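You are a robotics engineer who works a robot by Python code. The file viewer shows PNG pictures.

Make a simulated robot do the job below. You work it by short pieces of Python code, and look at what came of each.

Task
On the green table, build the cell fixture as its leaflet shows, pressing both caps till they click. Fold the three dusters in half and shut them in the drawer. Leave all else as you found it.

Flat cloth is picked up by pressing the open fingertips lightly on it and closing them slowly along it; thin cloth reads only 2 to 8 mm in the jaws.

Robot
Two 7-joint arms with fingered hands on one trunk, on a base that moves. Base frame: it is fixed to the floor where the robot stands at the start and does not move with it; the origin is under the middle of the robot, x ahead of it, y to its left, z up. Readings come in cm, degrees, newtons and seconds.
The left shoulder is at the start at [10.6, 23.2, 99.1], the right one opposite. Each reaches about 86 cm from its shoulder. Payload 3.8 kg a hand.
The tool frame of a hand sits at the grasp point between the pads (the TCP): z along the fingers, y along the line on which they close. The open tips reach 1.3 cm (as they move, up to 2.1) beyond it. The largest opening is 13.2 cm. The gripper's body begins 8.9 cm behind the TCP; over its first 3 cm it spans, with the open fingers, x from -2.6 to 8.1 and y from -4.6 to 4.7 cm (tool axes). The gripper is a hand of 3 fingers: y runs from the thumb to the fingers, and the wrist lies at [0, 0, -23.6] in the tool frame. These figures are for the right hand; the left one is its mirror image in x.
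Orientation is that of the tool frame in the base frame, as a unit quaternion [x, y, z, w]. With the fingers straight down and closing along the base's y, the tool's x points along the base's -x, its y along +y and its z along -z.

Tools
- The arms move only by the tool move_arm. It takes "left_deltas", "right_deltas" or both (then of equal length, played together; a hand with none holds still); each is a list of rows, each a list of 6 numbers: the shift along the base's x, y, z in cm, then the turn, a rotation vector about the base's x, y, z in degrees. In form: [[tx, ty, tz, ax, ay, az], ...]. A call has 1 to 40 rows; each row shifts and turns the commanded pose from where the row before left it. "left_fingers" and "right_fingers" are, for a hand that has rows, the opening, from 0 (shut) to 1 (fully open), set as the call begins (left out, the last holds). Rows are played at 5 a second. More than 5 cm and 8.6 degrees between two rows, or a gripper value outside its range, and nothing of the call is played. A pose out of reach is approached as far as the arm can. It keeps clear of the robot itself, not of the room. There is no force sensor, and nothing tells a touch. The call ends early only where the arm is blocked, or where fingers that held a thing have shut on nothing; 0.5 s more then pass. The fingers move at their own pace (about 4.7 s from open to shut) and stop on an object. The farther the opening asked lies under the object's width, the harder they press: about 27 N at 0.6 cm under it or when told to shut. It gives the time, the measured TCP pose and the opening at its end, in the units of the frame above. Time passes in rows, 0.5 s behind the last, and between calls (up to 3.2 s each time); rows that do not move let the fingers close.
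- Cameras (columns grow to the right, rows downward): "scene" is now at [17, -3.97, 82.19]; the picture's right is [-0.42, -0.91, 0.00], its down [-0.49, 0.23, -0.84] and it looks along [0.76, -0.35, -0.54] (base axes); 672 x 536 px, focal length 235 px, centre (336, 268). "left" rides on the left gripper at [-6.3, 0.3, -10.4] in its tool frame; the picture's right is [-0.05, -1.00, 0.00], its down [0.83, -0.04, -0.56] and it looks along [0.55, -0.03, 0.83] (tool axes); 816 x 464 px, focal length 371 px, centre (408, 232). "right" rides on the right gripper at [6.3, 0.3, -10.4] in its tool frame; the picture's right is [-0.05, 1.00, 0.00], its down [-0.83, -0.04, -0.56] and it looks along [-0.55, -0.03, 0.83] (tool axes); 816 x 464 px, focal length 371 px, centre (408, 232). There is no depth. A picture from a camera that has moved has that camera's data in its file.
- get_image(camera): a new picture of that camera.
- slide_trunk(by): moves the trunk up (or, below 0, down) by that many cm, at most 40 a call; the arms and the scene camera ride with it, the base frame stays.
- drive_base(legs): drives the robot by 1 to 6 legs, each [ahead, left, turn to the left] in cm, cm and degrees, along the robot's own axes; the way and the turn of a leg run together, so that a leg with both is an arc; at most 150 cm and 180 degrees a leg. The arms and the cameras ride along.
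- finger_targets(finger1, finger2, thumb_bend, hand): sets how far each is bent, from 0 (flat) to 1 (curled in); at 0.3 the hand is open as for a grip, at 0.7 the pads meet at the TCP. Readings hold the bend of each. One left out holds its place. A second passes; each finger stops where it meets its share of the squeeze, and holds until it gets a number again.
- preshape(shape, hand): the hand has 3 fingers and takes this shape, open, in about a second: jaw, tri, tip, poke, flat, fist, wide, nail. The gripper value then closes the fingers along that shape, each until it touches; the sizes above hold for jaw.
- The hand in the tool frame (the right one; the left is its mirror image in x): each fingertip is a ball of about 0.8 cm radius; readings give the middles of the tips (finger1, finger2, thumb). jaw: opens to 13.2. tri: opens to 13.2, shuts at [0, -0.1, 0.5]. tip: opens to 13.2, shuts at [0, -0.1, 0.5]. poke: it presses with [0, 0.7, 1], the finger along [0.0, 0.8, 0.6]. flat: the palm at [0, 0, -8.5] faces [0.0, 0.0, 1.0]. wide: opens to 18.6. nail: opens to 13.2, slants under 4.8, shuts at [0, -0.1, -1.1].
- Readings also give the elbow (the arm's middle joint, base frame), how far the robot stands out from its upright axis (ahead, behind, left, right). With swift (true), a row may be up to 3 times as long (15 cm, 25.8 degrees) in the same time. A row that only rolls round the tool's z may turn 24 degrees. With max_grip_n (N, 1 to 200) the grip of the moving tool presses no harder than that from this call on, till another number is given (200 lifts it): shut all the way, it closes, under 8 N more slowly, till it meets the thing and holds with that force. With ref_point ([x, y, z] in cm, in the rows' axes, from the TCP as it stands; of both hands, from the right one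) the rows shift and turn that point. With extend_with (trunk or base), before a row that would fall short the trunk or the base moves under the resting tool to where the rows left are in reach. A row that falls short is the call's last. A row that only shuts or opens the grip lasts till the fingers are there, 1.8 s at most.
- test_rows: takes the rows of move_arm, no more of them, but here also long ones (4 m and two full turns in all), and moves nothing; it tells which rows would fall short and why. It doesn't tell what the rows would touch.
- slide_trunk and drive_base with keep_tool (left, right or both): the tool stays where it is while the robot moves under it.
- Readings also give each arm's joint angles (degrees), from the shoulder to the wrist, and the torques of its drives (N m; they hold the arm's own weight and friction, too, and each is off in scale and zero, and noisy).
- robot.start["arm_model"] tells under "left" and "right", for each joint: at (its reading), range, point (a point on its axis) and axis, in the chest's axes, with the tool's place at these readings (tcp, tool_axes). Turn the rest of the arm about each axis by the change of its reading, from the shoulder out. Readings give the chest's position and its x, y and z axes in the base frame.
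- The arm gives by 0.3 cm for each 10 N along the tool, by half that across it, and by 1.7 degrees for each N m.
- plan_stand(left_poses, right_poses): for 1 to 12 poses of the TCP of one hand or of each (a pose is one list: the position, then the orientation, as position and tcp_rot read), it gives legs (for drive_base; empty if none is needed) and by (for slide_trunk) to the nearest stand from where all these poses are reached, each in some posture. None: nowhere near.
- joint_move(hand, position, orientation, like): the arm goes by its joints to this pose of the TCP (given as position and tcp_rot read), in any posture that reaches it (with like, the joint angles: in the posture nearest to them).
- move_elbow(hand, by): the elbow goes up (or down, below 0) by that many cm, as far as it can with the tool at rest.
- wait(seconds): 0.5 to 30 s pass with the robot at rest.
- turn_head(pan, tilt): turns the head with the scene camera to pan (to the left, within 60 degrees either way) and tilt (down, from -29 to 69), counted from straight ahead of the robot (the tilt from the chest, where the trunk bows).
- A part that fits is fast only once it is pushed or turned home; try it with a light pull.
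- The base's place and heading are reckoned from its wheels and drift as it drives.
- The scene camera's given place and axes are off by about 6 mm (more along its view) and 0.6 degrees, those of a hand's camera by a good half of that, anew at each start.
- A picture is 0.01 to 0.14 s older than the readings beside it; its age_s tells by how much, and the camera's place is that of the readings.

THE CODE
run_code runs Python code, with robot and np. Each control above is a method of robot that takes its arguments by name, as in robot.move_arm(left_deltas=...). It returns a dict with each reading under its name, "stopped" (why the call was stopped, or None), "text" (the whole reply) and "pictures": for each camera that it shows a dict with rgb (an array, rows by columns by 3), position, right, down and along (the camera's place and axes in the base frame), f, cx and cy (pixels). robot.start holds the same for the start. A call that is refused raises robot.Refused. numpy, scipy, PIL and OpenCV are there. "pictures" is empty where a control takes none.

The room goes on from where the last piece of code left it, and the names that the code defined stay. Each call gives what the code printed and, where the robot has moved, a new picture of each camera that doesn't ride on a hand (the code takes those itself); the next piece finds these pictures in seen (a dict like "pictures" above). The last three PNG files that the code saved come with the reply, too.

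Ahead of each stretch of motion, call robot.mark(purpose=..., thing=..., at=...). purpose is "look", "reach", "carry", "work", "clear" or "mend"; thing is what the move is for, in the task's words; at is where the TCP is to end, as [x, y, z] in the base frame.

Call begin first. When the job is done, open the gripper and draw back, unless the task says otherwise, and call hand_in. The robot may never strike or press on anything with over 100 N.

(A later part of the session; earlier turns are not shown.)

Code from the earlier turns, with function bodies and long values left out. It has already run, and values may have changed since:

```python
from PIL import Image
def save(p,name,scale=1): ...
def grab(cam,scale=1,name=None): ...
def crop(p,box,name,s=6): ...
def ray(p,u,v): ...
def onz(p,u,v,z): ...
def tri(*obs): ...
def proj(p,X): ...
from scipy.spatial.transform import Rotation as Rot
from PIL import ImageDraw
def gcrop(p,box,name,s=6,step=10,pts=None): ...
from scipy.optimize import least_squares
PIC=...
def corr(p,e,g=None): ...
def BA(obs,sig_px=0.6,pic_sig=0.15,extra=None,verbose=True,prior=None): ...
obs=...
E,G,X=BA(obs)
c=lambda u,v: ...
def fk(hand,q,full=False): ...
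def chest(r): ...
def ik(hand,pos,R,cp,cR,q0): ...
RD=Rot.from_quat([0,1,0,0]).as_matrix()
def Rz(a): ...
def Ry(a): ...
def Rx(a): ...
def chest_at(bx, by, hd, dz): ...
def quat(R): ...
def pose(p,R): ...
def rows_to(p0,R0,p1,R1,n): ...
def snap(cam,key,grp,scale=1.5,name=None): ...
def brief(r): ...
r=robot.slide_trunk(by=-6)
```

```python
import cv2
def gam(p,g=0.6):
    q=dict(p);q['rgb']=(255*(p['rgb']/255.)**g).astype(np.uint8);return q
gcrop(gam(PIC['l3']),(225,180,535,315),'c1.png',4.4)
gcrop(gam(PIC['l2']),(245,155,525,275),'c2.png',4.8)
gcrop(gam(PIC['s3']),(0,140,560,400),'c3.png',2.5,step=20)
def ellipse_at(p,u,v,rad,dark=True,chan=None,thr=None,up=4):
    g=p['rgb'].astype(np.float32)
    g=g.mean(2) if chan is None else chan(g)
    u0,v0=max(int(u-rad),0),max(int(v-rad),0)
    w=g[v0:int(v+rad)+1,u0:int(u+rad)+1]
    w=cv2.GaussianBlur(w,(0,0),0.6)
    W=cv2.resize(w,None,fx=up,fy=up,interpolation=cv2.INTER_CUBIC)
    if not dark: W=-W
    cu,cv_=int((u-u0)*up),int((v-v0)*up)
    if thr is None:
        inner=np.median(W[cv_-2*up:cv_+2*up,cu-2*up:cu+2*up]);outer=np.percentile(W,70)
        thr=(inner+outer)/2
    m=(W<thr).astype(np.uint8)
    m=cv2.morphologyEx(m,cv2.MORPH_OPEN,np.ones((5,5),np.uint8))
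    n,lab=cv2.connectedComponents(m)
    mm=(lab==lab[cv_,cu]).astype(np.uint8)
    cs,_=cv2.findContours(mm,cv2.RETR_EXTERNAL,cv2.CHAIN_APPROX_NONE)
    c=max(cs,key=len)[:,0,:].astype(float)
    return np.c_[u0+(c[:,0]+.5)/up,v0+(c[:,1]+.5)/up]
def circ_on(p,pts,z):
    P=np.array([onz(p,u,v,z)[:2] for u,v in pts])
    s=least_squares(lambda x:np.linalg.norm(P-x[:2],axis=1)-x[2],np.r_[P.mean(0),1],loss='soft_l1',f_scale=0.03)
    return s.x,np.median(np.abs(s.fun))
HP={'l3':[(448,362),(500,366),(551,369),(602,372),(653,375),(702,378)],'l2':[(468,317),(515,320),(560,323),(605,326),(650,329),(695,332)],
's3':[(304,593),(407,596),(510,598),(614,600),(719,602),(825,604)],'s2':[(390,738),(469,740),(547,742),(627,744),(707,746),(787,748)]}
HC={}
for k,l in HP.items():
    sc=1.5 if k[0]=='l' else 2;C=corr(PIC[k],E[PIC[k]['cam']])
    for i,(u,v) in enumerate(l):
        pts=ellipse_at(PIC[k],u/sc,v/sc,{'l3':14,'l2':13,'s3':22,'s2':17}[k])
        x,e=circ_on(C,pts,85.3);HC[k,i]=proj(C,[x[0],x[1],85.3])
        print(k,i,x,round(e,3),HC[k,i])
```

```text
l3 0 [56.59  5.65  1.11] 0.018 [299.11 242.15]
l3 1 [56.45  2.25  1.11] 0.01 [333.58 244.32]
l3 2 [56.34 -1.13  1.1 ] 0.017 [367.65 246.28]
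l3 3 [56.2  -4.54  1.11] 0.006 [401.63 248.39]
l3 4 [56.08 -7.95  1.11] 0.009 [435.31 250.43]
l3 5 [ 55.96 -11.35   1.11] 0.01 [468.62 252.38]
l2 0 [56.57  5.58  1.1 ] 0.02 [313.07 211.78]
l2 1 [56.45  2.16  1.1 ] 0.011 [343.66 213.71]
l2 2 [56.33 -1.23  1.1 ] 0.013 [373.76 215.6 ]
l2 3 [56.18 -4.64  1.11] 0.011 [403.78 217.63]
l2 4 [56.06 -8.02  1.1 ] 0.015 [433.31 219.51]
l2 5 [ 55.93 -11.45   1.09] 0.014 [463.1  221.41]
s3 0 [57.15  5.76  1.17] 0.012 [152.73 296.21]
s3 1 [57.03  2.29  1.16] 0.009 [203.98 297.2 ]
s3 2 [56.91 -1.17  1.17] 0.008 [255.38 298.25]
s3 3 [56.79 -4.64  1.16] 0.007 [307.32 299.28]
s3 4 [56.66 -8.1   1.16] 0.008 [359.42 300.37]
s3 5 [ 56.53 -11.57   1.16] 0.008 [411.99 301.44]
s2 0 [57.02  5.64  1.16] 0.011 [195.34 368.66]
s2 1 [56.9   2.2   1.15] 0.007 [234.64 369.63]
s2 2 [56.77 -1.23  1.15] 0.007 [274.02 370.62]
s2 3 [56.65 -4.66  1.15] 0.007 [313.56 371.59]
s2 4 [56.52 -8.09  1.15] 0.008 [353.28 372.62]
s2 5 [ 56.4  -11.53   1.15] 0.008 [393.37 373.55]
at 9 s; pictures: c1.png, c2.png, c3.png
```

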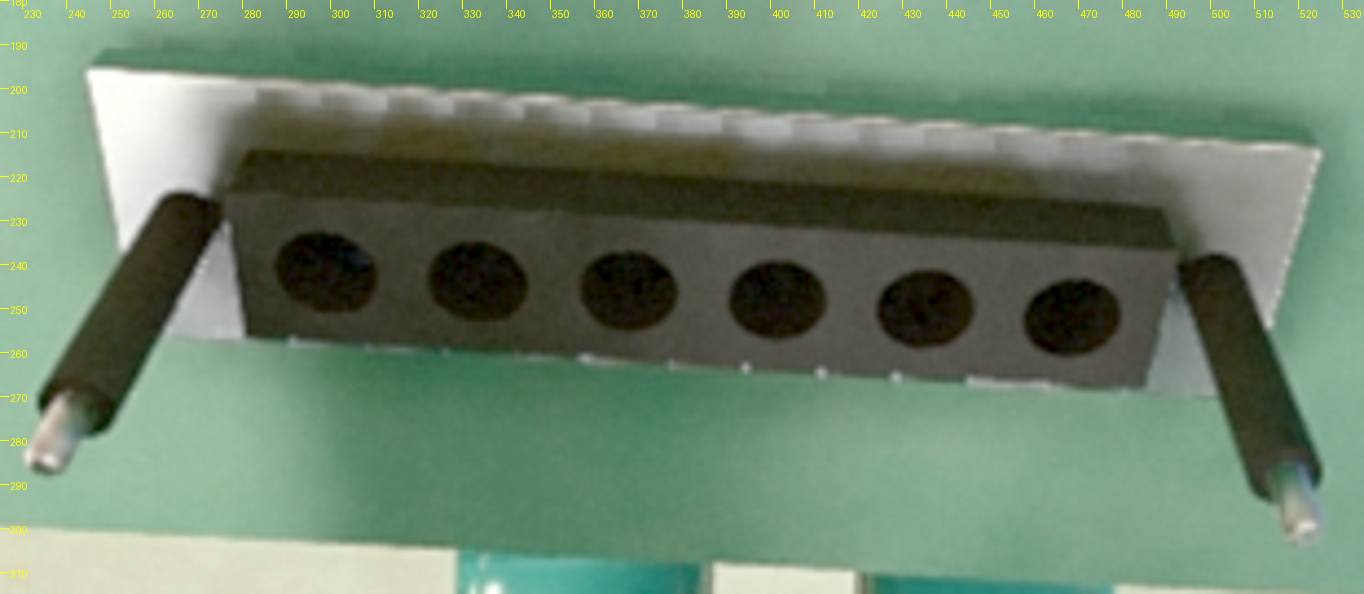

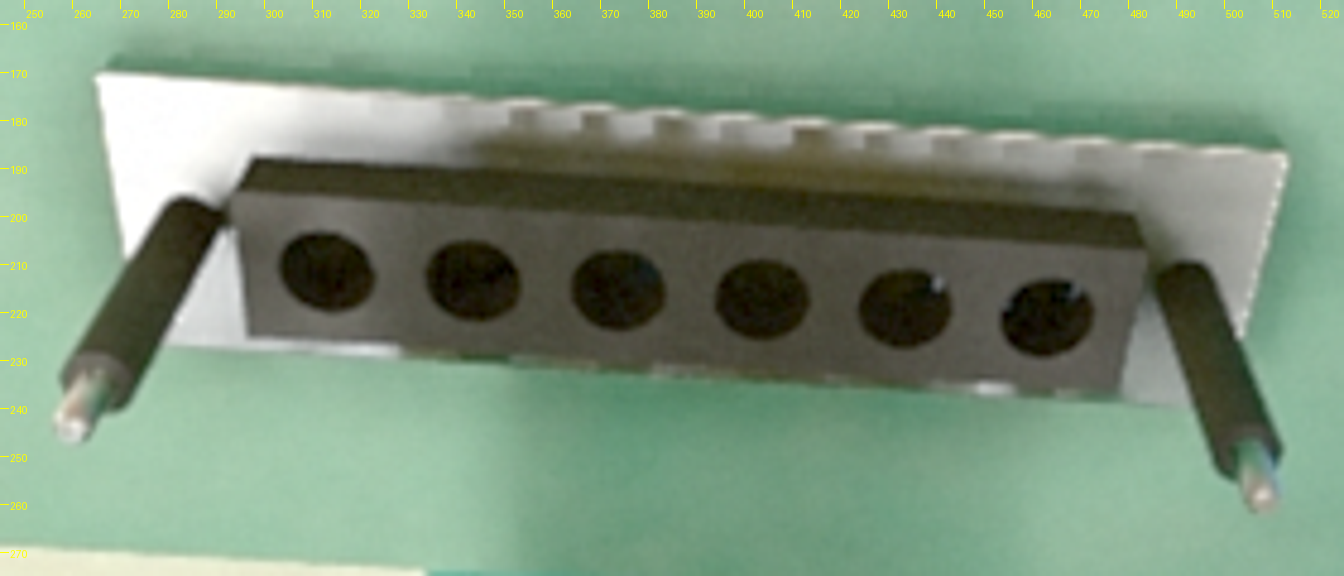

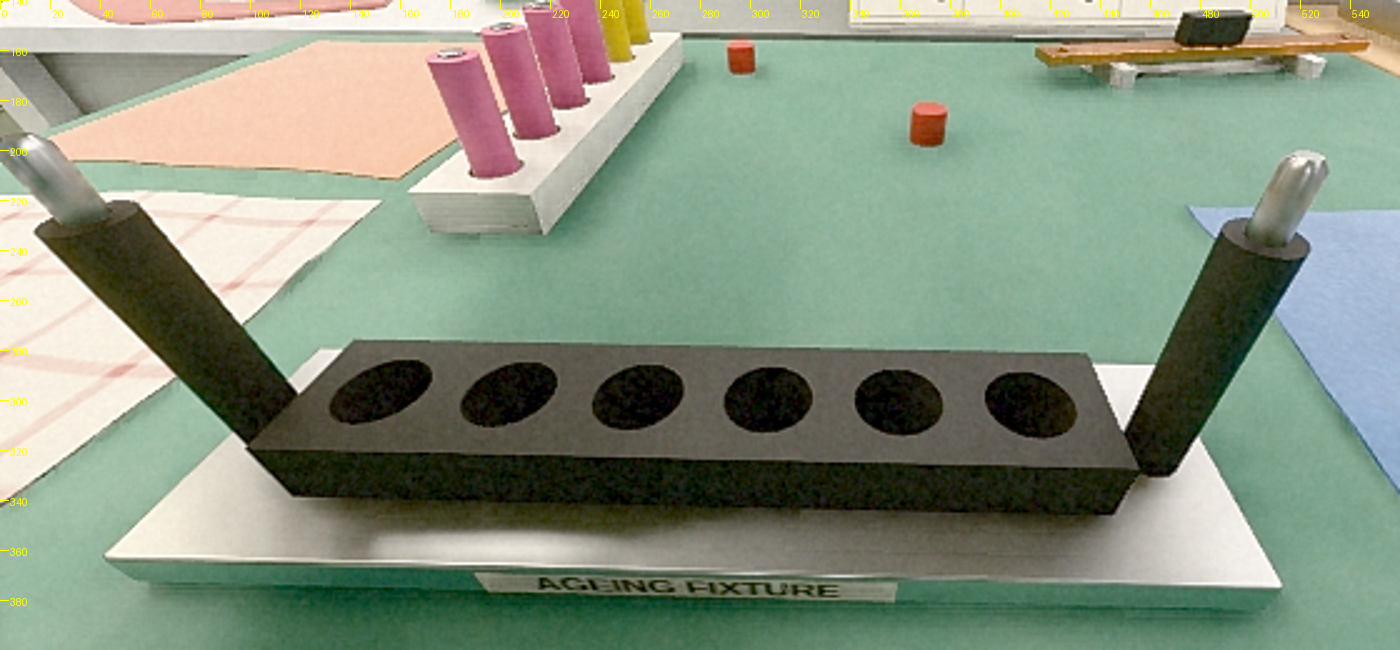

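```python
def add(n,**kw):
    obs.setdefault(n,{})
    for k,v in kw.items(): obs[n][k]=tuple(v)
a=lambda u,v:(u/1.5,v/1.5); b=lambda u,v:(u/2,v/2)
for (k,i),uv in HC.items(): add('h%d'%(i+1),**{k:uv})
add('plBL',l3=(245,195.7),l2=(265,170.2),s3=(127.6,280),s2=(166.5,343))
add('plBR',l3=(525.5,214.1),l2=(513.5,187.3),r2=(594,28.7),r3=(625.3,37.3),r1=(496.3,269))
add('plFL',s3=(41.6,362.8),s2=(116,423.5));add('plFR',s3=(512.4,374.8),s2=(466,434))
add('pinL',l3=(235.5,284.5),l2=(259.8,244.6),s3=(8.5,197),s2=(105.5,318))
add('pinR',l3=(520.7,299.8),l2=(507.9,258.5),s3=(523.6,204),s2=(465.5,325.5))
add('postL',s3=(88/2.5,140+218/2.5));add('postR',s3=(1266/2.5,140+240/2.5))
add('blFL',s3=(247/2.5,140+448/2.5),l3=(225+246/4.4,180+336/4.4));add('blFR',s3=(1139/2.5,140+468/2.5),l3=(225+1145/4.4,180+387/4.4))
add('b4',l2=a(914,106),l3=a(956,127),r2=a(750,238),r3=a(769,274),s2=b(911,550),s3=b(949,445))
add('b3',r2=a(416,228),r3=a(391,263),s2=b(1275,572))
add('b1',l2=a(793,402),l3=a(809,447),s2=b(1143,1066))
add('chk3',l2=a(276,59),l3=a(221,73),s2=b(355,545),s3=b(306,441))
add('chk2',l2=a(353,381),l3=a(320,426))
add('or2',l2=a(252,13),l3=a(192,19),s2=b(363,524),s3=b(320,423))
add('btn1',l2=a(339,95),l3=a(284,117),s2=b(409,465),s3=b(361,323))
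add('btn2',l3=a(259,3),s2=b(439,432),s3=b(402,301))
add('btn3',s2=b(463,404),s3=b(433,284))
add('btn4',r2=(700+433/4.5,110+768/4.5),s2=b(483,382),s3=b(458,271))
add('btn5',r2=(700+337/4.5,110+893/4.5),s2=b(501,363))
add('btn6',r2=(700+252/4.5,110+1006/4.5),s2=b(515,348),r3=a(1194,560))
add('bhL',r2=(315+805/4.5,270+152/4.5),r3=a(754,506),s2=b(830,406))
add('bhR',r2=(315+59/4.5,270+266/4.5),r3=a(481,545),s2=b(1040,393))
add('cap1',s2=b(734,467),s3=b(743,366))
add('cap2',s2=b(599.5,399),s3=b(593,314),s1=(332.2,236))
add('lTL',s2=(335+42/7,50+35/7),s3=b(684,9));add('lTR',s2=(335+1264/7,50+43/7),s3=b(1063,11))
def BA(obs,sig_px=0.6,pic_sig=0.12,rot_sig=0.1,extra=None,verbose=True,ref='B',useF=True,fixed=None):
    names=[n for n in obs if len(obs[n])>1];pics=sorted({k for n in names for k in obs[n]})
    cams=['scene','left','right'];grps=sorted({PIC[k]['grp'] for k in pics}-{ref})
    X0=np.array([tri(*[(PIC[k],*uv) for k,uv in obs[n].items()])[0] for n in names])
    S={'scene':np.array([.5,.5,1.0,.5,.5,.5,.003]),'left':np.array([.25,.25,.5,.3,.3,.3,.003]),'right':np.array([.25,.25,.5,.3,.3,.3,.003])}
    n1=21;n2=n1+6*len(pics);n3=n2+3*len(grps)+6
    def unpack(x):
        E={c:x[7*i:7*i+7] for i,c in enumerate(cams)}
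        G={k:x[n1+6*i:n1+6*i+6] for i,k in enumerate(pics)}
        D={g:x[n2+3*i:n2+3*i+3] for i,g in enumerate(grps)}
        D['armoff']={'left':x[n3-6:n3-3],'right':x[n3-3:n3],'scene':np.zeros(3)}
        X=dict(zip(names,x[n3:].reshape(-1,3)))
        return E,G,D,X
    def cam(k,E,G,D):
        p=PIC[k];e=E[p['cam']].copy();e[3:6]+=G[k][3:]
        q=corr(p,e,G[k][:3]+D['armoff'][p['cam']]);q['f']=p['f']*(1+e[6])
        if p['grp'] in D:
            d=D[p['grp']];R=Rz(d[2]);c0=np.array([28,-6,0])
            q['position']=R@(q['position']-c0)+c0+[d[0],d[1],0]
            for a_ in ('right','down','along'): q[a_]=R@q[a_]
        return q
    def f(x):
        E,G,D,X=unpack(x);r=[]
        C={k:cam(k,E,G,D) for k in pics}
        for n in names:
            for k,uv in obs[n].items(): r+=list((proj(C[k],X[n])-uv)/sig_px)
        for c in cams: r+=list(E[c]/S[c])
        for k in pics: r+=list(G[k][:3]/pic_sig)+list(G[k][3:]/rot_sig)
        for g in grps: r+=list(D[g]/np.array([.5,.5,.4]))
        r+=list(D['armoff']['left']/0.3)+list(D['armoff']['right']/0.3)
        if extra: r+=list(extra(X,E))
        return np.array(r)
    s=least_squares(f,np.r_[np.zeros(n3),X0.ravel()],loss='soft_l1',f_scale=2,max_nfev=25)
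    E,G,D,X=unpack(s.x);C={k:cam(k,E,G,D) for k in pics}
    if verbose:
        for n in names: print(n,X[n],{k:(proj(C[k],X[n])-uv).round(1).tolist() for k,uv in obs[n].items() if np.abs(proj(C[k],X[n])-uv).max()>0.8})
        print(E);print(D)
    return E,G,D,X,C
E,G,D,X,C=BA(obs)
def tipdraw(k,name,e=None):
    p=PIC[k];h=p['cam'];rd=p['rd'];q=corr(p,E[h] if e is None else e)
    R=Rot.from_quat(rd[h+'_tcp_rot']).as_matrix();t=np.array(rd[h+'_position'])
    s=1.7;im=Image.fromarray(gam(p,0.7)['rgb']).resize((int(816*s),int(464*s)),Image.BICUBIC);d=ImageDraw.Draw(im)
    for tp in rd[h+'_fingertips']:
        P=t+R@tp;v=P-q['position'];n=v/np.linalg.norm(v);a1=np.cross(n,[0,0,1.]);a1/=np.linalg.norm(a1);a2=np.cross(n,a1)
        d.line([tuple(proj(q,P+.8*(a1*np.cos(th)+a2*np.sin(th)))*s) for th in np.linspace(0,2*np.pi,40)],fill=(255,0,0))
    im.save(name)
tipdraw('l3','c1.png');tipdraw('r3','c2.png')
```

```text
postL [57.33  8.98 90.29] {}
postR [ 56.58 -15.35  90.14] {}
pinR [ 56.66 -15.39  91.84] {'l3': [0.9, 0.5]}
plFL [53.71 10.94 83.17] {}
plFR [ 52.83 -16.94  83.03] {}
blFL [55.33  7.47 85.18] {}
blFR [ 54.69 -13.7   85.04] {'s1': [0.9, 0.2]}
cell1 [73.45  9.86 89.12] {}
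lTL [124.47  -8.55 107.63] {}
lTR [124.8  -51.46 107.56] {}
barH [ 96.9  -36.33  85.37] {}
cap1 [ 82.54 -12.38  83.12] {}
b1 [ 47.64 -22.04  81.86] {}
b2 [ 45.59 -46.94  81.7 ] {}
b3 [ 70.66 -49.67  81.5 ] {}
b4 [ 72.78 -24.49  81.86] {'s3': [1.1, -0.4]}
chk2 [48.46 17.2  82.14] {}
h6 [ 56.67 -11.64  85.12] {}
h5 [56.77 -8.23 85.13] {}
drBL [45.41  1.33 66.47] {}
h1 [57.21  5.39 85.16] {}
h2 [57.1   1.97 85.16] {}
h3 [56.99 -1.43 85.14] {}
h4 [56.88 -4.84 85.14] {}
plBL [61.06 10.8  83.04] {'s2': [1.1, 0.1]}
plBR [ 60.17 -17.24  83.05] {}
pinL [57.43  9.03 91.9 ] {}
chk3 [73.73 16.67 81.73] {}
or2 [76.24 17.31 81.74] {}
btn1 [73.17  9.85 89.04] {}
btn2 [77.53  9.59 89.07] {'s3': [-0.9, -0.1]}
btn3 [82.66  9.62 88.86] {}
btn4 [87.09  9.36 88.82] {}
btn5 [91.54  9.01 88.84] {}
btn6 [96.19  8.92 88.71] {}
bhL [ 94.59 -24.    82.96] {}
bhR [ 98.46 -48.77  82.85] {'s2': [-1.6, -0.2]}
cap2 [96.55  0.85 83.16] {}
{'scene': array([ 0.45,  0.07, -1.05, -0.28, -0.02, -0.12, -0.  ]), 'left': array([ 0.23, -0.38,  0.  ,  0.02, -0.28, -0.3 ,  0.  ]), 'right': array([-0.08,  0.18, -0.33, -0.18,  0.67,  0.01, -0.  ])}
{'A': array([0.24, 0.09, 0.02]), 'armoff': {'left': array([ 0.42, -0.28, -0.23]), 'right': array([ 0.09, -0.09,  0.3 ]), 'scene': array([0., 0., 0.])}}
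Traceback (most recent call last):
  File "code14", line 78, in <module>
    tipdraw('l3','c1.png');tipdraw('r3','c2.png')
    ~~~~~~~^^^^^^^^^^^^^^^
  File "code14", line 72, in tipdraw
    R=Rot.from_quat(rd[h+'_tcp_rot']).as_matrix();t=np.array(rd[h+'_position'])
                    ~~^^^^^^^^^^^^^^
KeyError: 'left_tcp_rot'
at 9 s; pictures: none, as the robot has not moved
```

```python
def snap(cam,key,grp=None,scale=1.5,name=None):
    rr=robot.get_image(camera=cam);p=rr['pictures'][cam]
    PIC[key]=dict(p,cam=cam,grp=grp or GRP,rd={k:v for k,v in r.items() if k not in('pictures','text')})
    if scale: save(p,name or cam+'.png',scale)
    return PIC[key]
GRP='B'
for k in ('l3','r3','s3'): PIC[k]['rd']={k:v for k,v in r.items() if k not in('pictures','text')}
tipdraw('l3','c1.png');tipdraw('r3','c2.png')
for k in ('l3','r3'):
    p=PIC[k];h=p['cam'];R=Rot.from_quat(r[h+'_tcp_rot']).as_matrix();t=np.array(r[h+'_position'])
    print(R.T@(p['position']-t),R.T@p['right'],R.T@p['down'],R.T@p['along'])
```

```text
[ -6.19   0.38 -10.3 ] [-0.05 -1.    0.  ] [ 0.83 -0.04 -0.56] [ 0.56 -0.03  0.83]
[  6.22   0.38 -10.36] [-0.05  1.   -0.  ] [-0.83 -0.04 -0.56] [-0.55 -0.03  0.83]
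at 9 s; pictures: c1.png, c2.png
```

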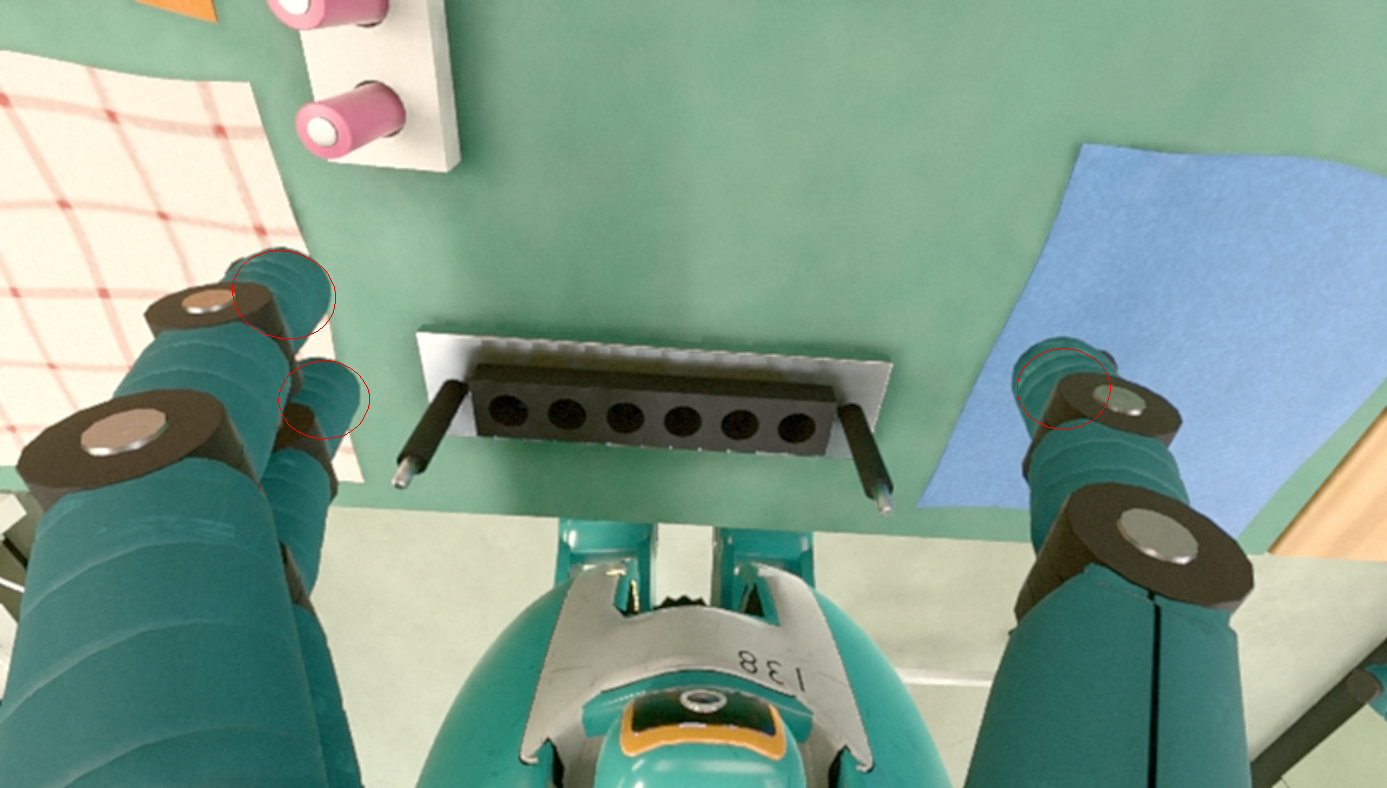

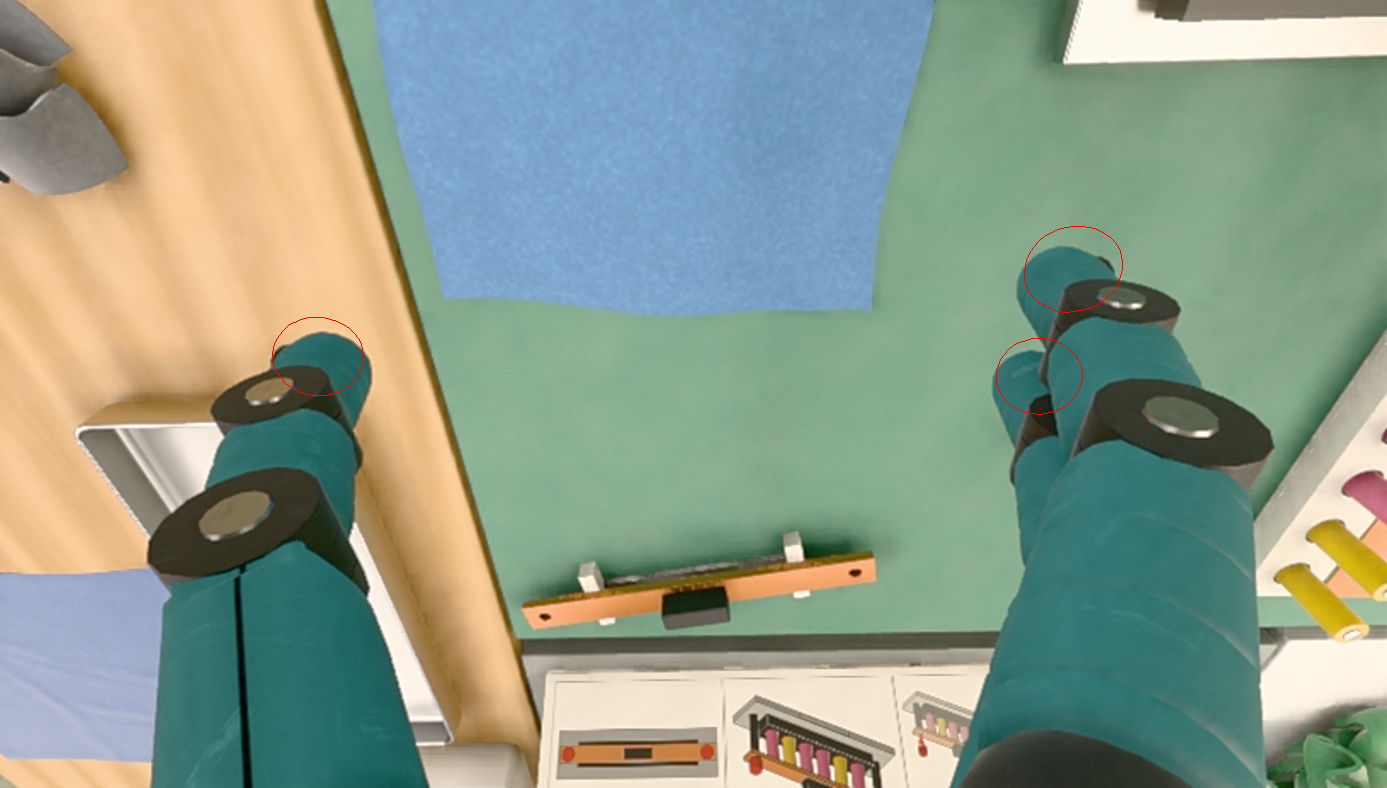

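```python
TIPC={'l3':[[(283,247),(310,256),(328,280),(330,300),(255,252)],[(325,358),(348,368),(360,395),(354,415)],[(1065,337),(1035,346),(1015,372),(1013,392),(1095,344)]],
'r3':[[(1063,246),(1035,257),(1019,280),(1019,300),(1090,252)],[(1025,351),(1002,363),(993,385),(997,405)],[(328,332),(355,342),(369,365),(370,385),(298,339)]]}
TIPC={k:[np.array(c)/1.7 for c in v] for k,v in TIPC.items()}
# nominal camera in the tool frame
def camtool(h):
    sg=-1 if h=='left' else 1
    ks=[k for k in PIC if PIC[k]['cam']==h and 'rd' in PIC[k] and h+'_tcp_rot' in PIC[k]['rd']]
    M=[]
    for k in ks:
        p=PIC[k];R=Rot.from_quat(p['rd'][h+'_tcp_rot']).as_matrix()
        M.append([R.T@p['right'],R.T@p['down'],R.T@p['along']])
    M=np.mean(M,0)
    return dict(position=np.array([6.3*sg,.3,-10.4]),right=M[0],down=M[1],along=M[2],f=370.7,cx=408.,cy=232.)
CT={h:camtool(h) for h in ('left','right')}
def tipres(X,E,rad=0.8):
    out=[]
    for k,cs in TIPC.items():
        p=PIC[k];h=p['cam'];q=corr(CT[h],E[h]);q['f']=370.7*(1+E[h][6])
        for tp,c in zip(p['rd'][h+'_fingertips'],cs):
            for u,v in c:
                o,d=ray(q,u,v);out.append((np.linalg.norm(np.cross(np.array(tp)-o,d))-rad)/0.08)
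    return out
E,G,D,X,C=BA(obs,extra=tipres)
print(np.array(tipres(X,E))*0.08)
```

```text
postL [57.42  8.94 90.26] {'s3': [3.5, -0.2]}
postR [ 56.54 -15.32  90.15] {}
pinR [ 56.62 -15.36  91.85] {'l3': [1.0, 0.4]}
plFL [53.69 10.93 83.2 ] {}
plFR [ 52.79 -16.9   83.04] {}
blFL [55.31  7.46 85.2 ] {}
blFR [ 54.66 -13.67  85.06] {'s1': [0.9, 0.2]}
cell1 [73.53  9.84 89.12] {}
lTL [124.47  -8.61 107.6 ] {}
lTR [124.78 -51.52 107.51] {}
barH [ 96.9  -36.36  85.34] {}
cap1 [ 82.64 -12.39  83.04] {'s3': [-0.2, 0.8]}
b1 [ 47.61 -21.99  81.89] {}
b2 [ 45.58 -46.95  81.61] {}
b3 [ 70.61 -49.68  81.46] {}
b4 [ 72.7  -24.46  81.88] {'s3': [1.2, -0.4]}
chk2 [48.47 17.18 82.17] {}
h6 [ 56.63 -11.61  85.14] {}
h5 [56.74 -8.21 85.16] {}
drBL [45.41  1.34 66.51] {}
h1 [57.19  5.39 85.18] {}
h2 [57.07  1.97 85.18] {}
h3 [56.97 -1.42 85.17] {}
h4 [56.85 -4.82 85.17] {}
plBL [61.04 10.78 83.08] {'s2': [1.2, 0.1]}
plBR [ 60.12 -17.21  83.08] {}
pinL [57.4   9.02 91.92] {}
chk3 [73.68 16.63 81.77] {}
or2 [76.19 17.26 81.78] {}
btn1 [73.12  9.82 89.06] {}
btn2 [77.47  9.56 89.09] {'s3': [-1.0, -0.1]}
btn3 [82.69  9.62 88.85] {}
btn4 [87.04  9.33 88.82] {}
btn5 [91.51  8.99 88.83] {}
btn6 [96.17  8.91 88.69] {}
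bhL [ 94.62 -23.99  82.89] {}
bhR [ 98.54 -48.84  82.74] {'s2': [-1.9, -0.1]}
cap2 [96.57  0.84 83.13] {}
{'scene': array([ 0.43,  0.07, -1.06, -0.3 ,  0.01, -0.08,  0.  ]), 'left': array([ 0.25, -0.22,  0.2 ,  0.03, -0.28, -0.22, -0.  ]), 'right': array([ 0.01, -0.05, -0.49, -0.17,  0.59,  0.03, -0.  ])}
{'A': array([ 0.3 ,  0.12, -0.  ]), 'armoff': {'left': array([ 0.56, -0.23, -0.21]), 'right': array([ 0.28, -0.1 ,  0.31]), 'scene': array([0., 0., 0.])}}
[-0.04  0.01  0.02  0.03 -0.09 -0.05 -0.04 -0.06 -0.03  0.09  0.03 -0.01  0.03  0.15 -0.03 -0.01  0.01  0.01 -0.07  0.04  0.02 -0.03 -0.04  0.
 -0.01 -0.03  0.03  0.03]
at 9 s; pictures: none, as the robot has not moved
```

```python
from scipy.spatial.transform import Slerp
from scipy.interpolate import CubicSpline, PchipInterpolator
def cur(h): return np.array(r[h+'_position'],float),Rot.from_quat(r[h+'_tcp_rot']).as_matrix()
def plan(h,wps,vmax=4.0,wmax=8.0,nmin=1,start=None,n=None,smooth=True):
    # wps: list of (pos,R or None); smooth path through them, eased at both ends
    p,R=start if start is not None else cur(h)
    P=[p];Rs=[R]
    for q,Rq in wps: P.append(np.array(q,float));Rs.append(Rs[-1] if Rq is None else Rq)
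    P=np.array(P)
    seg=[max(np.linalg.norm(P[i+1]-P[i])/vmax,np.degrees(Rot.from_matrix(Rs[i+1]@Rs[i].T).magnitude())/wmax,1e-3) for i in range(len(P)-1)]
    T=np.r_[0,np.cumsum(seg)]
    sp=PchipInterpolator(T,P) if (smooth and len(P)>2) else (lambda t:np.array([np.interp(t,T,P[:,i]) for i in range(3)]).T)
    sl=Slerp(T,Rot.from_matrix(np.array(Rs)))
    N=n or max(nmin,int(np.ceil(T[-1]+1.0)))
    while True:
        w=np.ones(N)
        if N>=4: w[0]=.5;w[-1]=.35;w[-2]=.75
        elif N>=2: w[-1]=.6
        t=np.clip(np.r_[0,np.cumsum(w)]/w.sum()*T[-1],0,T[-1])
        Q=sp(t);RR=sl(t)
        rows=[np.r_[Q[i+1]-Q[i],np.degrees((RR[i+1]*RR[i].inv()).as_rotvec())] for i in range(N)]
        if max(np.linalg.norm(x[:3]) for x in rows)<4.9 and max(np.linalg.norm(x[3:]) for x in rows)<8.5: break
        N+=1
    return [list(map(float,x)) for x in rows]
Z6=[0.]*6
def yawof(R): return np.degrees(np.arctan2(-R[0,1],R[1,1]))
def show(h):
    p,R=cur(h);print(h,'t',r['time_s'],'stop',r['stopped'],p,'yaw %.1f'%yawof(R),'zaxis',R[:,2].round(3),'w',r[h+'_grip_width'],'q',r[h+'_joint angles'])
def mv(h,rows,f=None,**kw):
    global r
    if f is not None: kw[h+'_fingers']=float(f)
    r=robot.move_arm(**{h+'_deltas':rows},**kw);show(h);return r
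def go(h,wps,f=None,pre=0,post=0,mk={},**kw):
    return mv(h,[Z6]*pre+plan(h,wps,**kw)+[Z6]*post,f,**mk)
def hc(k):
    p=PIC[k];q=corr(p,E[p['cam']]);return q
robot.mark(purpose="reach", thing="first pink cell", at=[72.6,10,88])
RP=Rz(-3)@RD
go('left',[((72.6,8,99),RP),((72.6,9.9,93.5),RP)],f=0.33,nmin=14)
snap('left','l4');print(r['left_fingertips'],r['left_bend'])
```

```text
left t 12.5 stop None [72.65  9.94 93.28] yaw -3.2 zaxis [-0.  0. -1.] w 4.33 q [101.0, 66.9, -67.4, 115.8, -83.4, 91.3, -20.5]
[[-1.24, 3.02, 0.53], [1.19, 3.04, 0.44], [0.07, -3.15, 0.46]] [0.57, 0.57, 0.57]
at 13 s; pictures: scene, left.png
```

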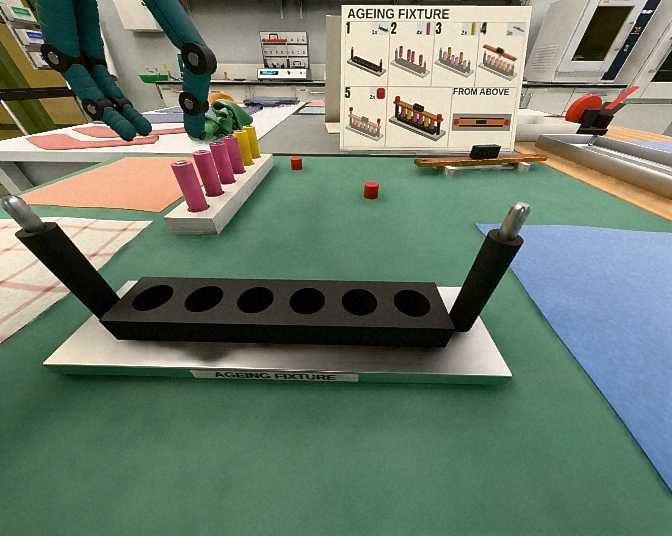

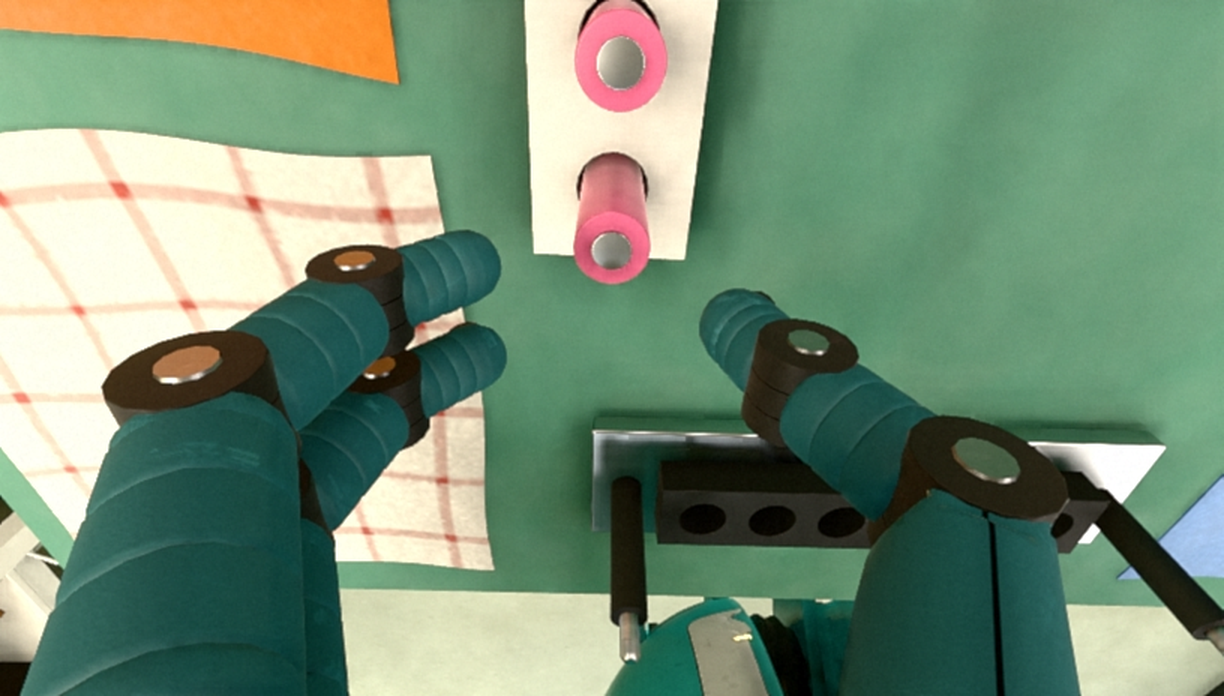

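```python
gcrop(PIC['l4'],(340,0,480,200),'c1.png',5)
q=hc('l4')
add('btn1',l4=a(611,251));add('btn2',l4=a(621,62));add('chk3',l4=a(431,155));add('or2',l4=a(399,84));add('plBL',l4=a(593,431));add('plBR',l4=a(1166,447));add('pinL',l4=a(630,657));add('chk2',l4=a(494,570))
for i,(u,v) in enumerate([(703,520),(772,521)]):
    pts=ellipse_at(PIC['l4'],u/1.5,v/1.5,18);x,e=circ_on(q,pts,85.35);print(x,e);add('h%d'%(i+1),l4=proj(q,[x[0],x[1],85.35]))
for z in (89.0,89.25,89.5): print(z,onz(q,*a(611,251),z),onz(q,*a(621,62),z),np.linalg.norm(onz(q,*a(574,248),z)-onz(q,*a(650,248),z)))
E,G,D,X,C=BA(obs,extra=tipres,verbose=False)
print(E,D,G['l4'])
for n in ('btn1','btn2','h1','h6','pinL','chk3'): print(n,X[n],X[n]-D['armoff']['left']-G['l4'][:3])
```

```text
[56.78  5.52  1.13] 0.013461947229142845
[56.67  2.09  1.12] 0.01217379423514331
89.0 [72.57  9.89 89.  ] [77.25  9.65 89.  ] 2.0959773261957966
89.25 [72.68  9.89 89.25] [77.28  9.65 89.25] 2.0592300287560605
89.5 [72.79  9.89 89.5 ] [77.31  9.65 89.5 ] 2.0224827313163223
{'scene': array([ 0.4 ,  0.06, -1.04, -0.33, -0.03,  0.  ,  0.  ]), 'left': array([ 0.22, -0.23,  0.22,  0.02, -0.2 , -0.27, -0.  ]), 'right': array([ 0.04, -0.04, -0.49, -0.09,  0.47,  0.06, -0.  ])} {'A': array([ 0.3 ,  0.12, -0.03]), 'armoff': {'left': array([ 0.41, -0.15, -0.28]), 'right': array([ 0.27, -0.  ,  0.36]), 'scene': array([0., 0., 0.])}} [-0.15  0.03  0.04 -0.04 -0.03 -0.03]
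btn1 [73.02  9.79 89.15] [72.76  9.91 89.39]
btn2 [77.53  9.55 89.08] [77.26  9.67 89.32]
h1 [57.17  5.4  85.23] [56.91  5.52 85.48]
h6 [ 56.61 -11.56  85.16] [ 56.35 -11.44  85.4 ]
pinL [57.4   9.03 91.94] [57.14  9.15 92.19]
chk3 [73.59 16.56 81.88] [73.33 16.68 82.13]
at 13 s; pictures: c1.png
```

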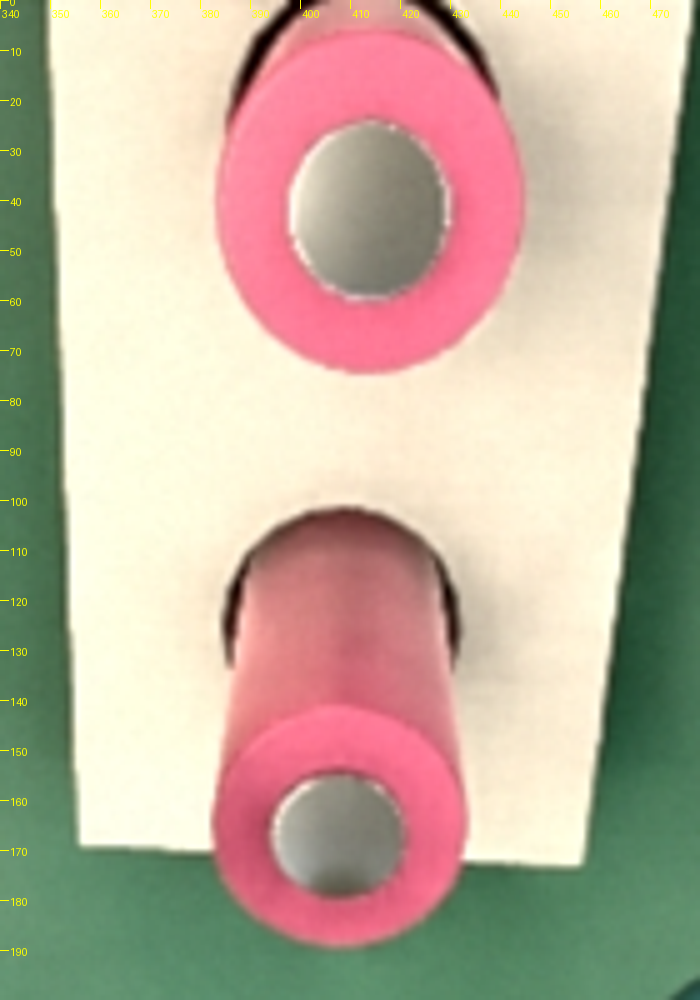

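```python
robot.mark(purpose="reach", thing="first pink cell", at=[72.75,9.75,88.3])
go('left',[((72.75,9.75,88.3),RP)],vmax=2)
mv('left',[Z6]*3,f=0.0,max_grip_n=12);print(r['left_fingertips'],r['left_bend'])
snap('left','l5')
```

```text
left t 13.6 stop None [72.74  9.67 88.27] yaw -3.1 zaxis [-0.  0. -1.] w 4.33 q [97.5, 65.3, -71.5, 115.9, -88.9, 86.4, -20.0]
left t 16.1 stop None [72.75  9.79 88.26] yaw -3.1 zaxis [-0.  0. -1.] w 1.29 q [97.4, 65.4, -71.5, 116.0, -88.9, 86.3, -20.1]
[[-1.17, 1.6, 0.5], [1.25, 1.27, 0.49], [0.02, -1.4, 0.45]] [0.65, 0.67, 0.67]
at 16 s; pictures: scene, left.png
```

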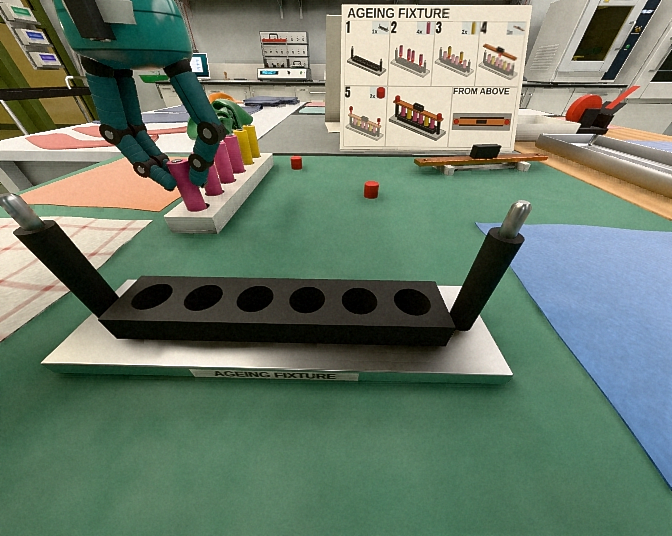

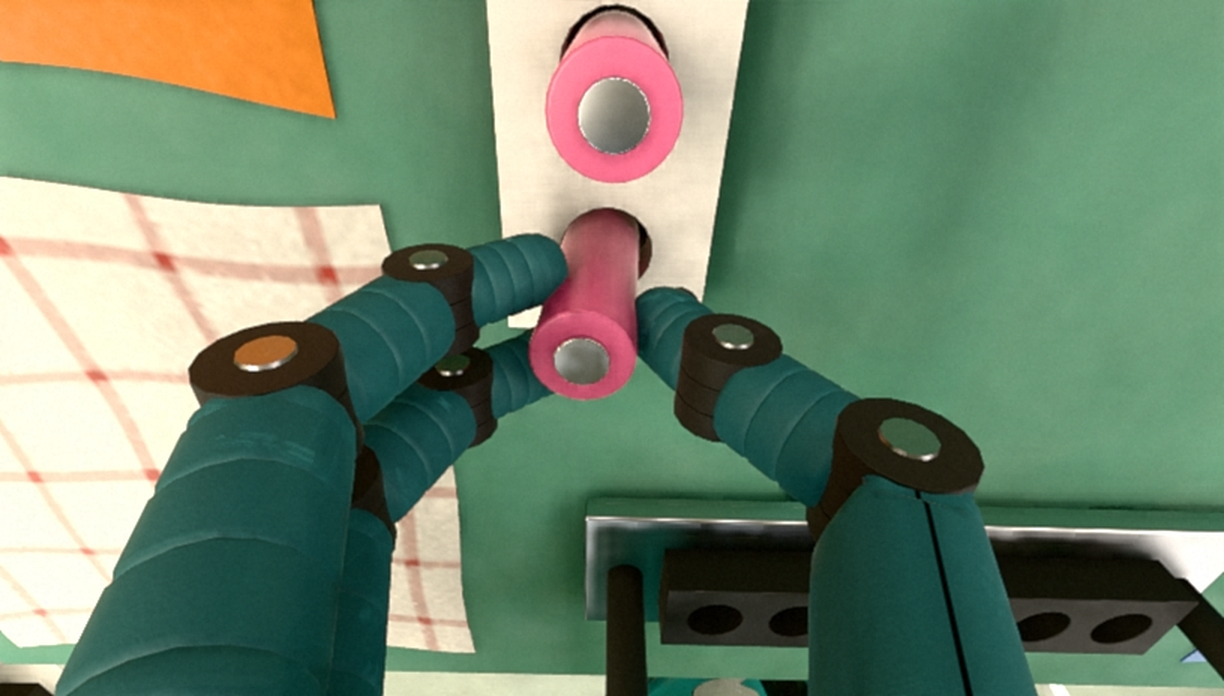

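```python
RQ=Rz(-92)@RD
robot.mark(purpose="carry", thing="first pink cell", at=[56.5,5.5,92.6])
p,_=cur('left')
rows=plan('left',[(p+[0,0.1,3.2],RP),((71,9,94),Rz(-15)@RD),((62,6,94),Rz(-85)@RD),((56.5,5.5,92.6),RQ)],vmax=3)
print(robot.test_rows(left_deltas=rows)['text'])
mv('left',rows);print(r['left_fingertips'])
snap('left','l6');snap('scene','s6',scale=2)
```

```text
every row is in reach
left fingertips at the last pose, as now bent (base frame): [[58.1, 4.2, 92.1], [57.8, 6.6, 92.1], [55.1, 5.5, 92.2]]
left t 19.8 stop None [56.68  5.33 92.67] yaw -91.9 zaxis [-0.01  0.   -1.  ] w 1.17 q [81.0, 46.1, -40.6, 143.7, -85.0, 115.3, -71.2]
[[-1.15, 1.45, 0.52], [1.25, 1.27, 0.49], [0.02, -1.4, 0.45]]
at 20 s; pictures: scene, left.png, scene.png
```

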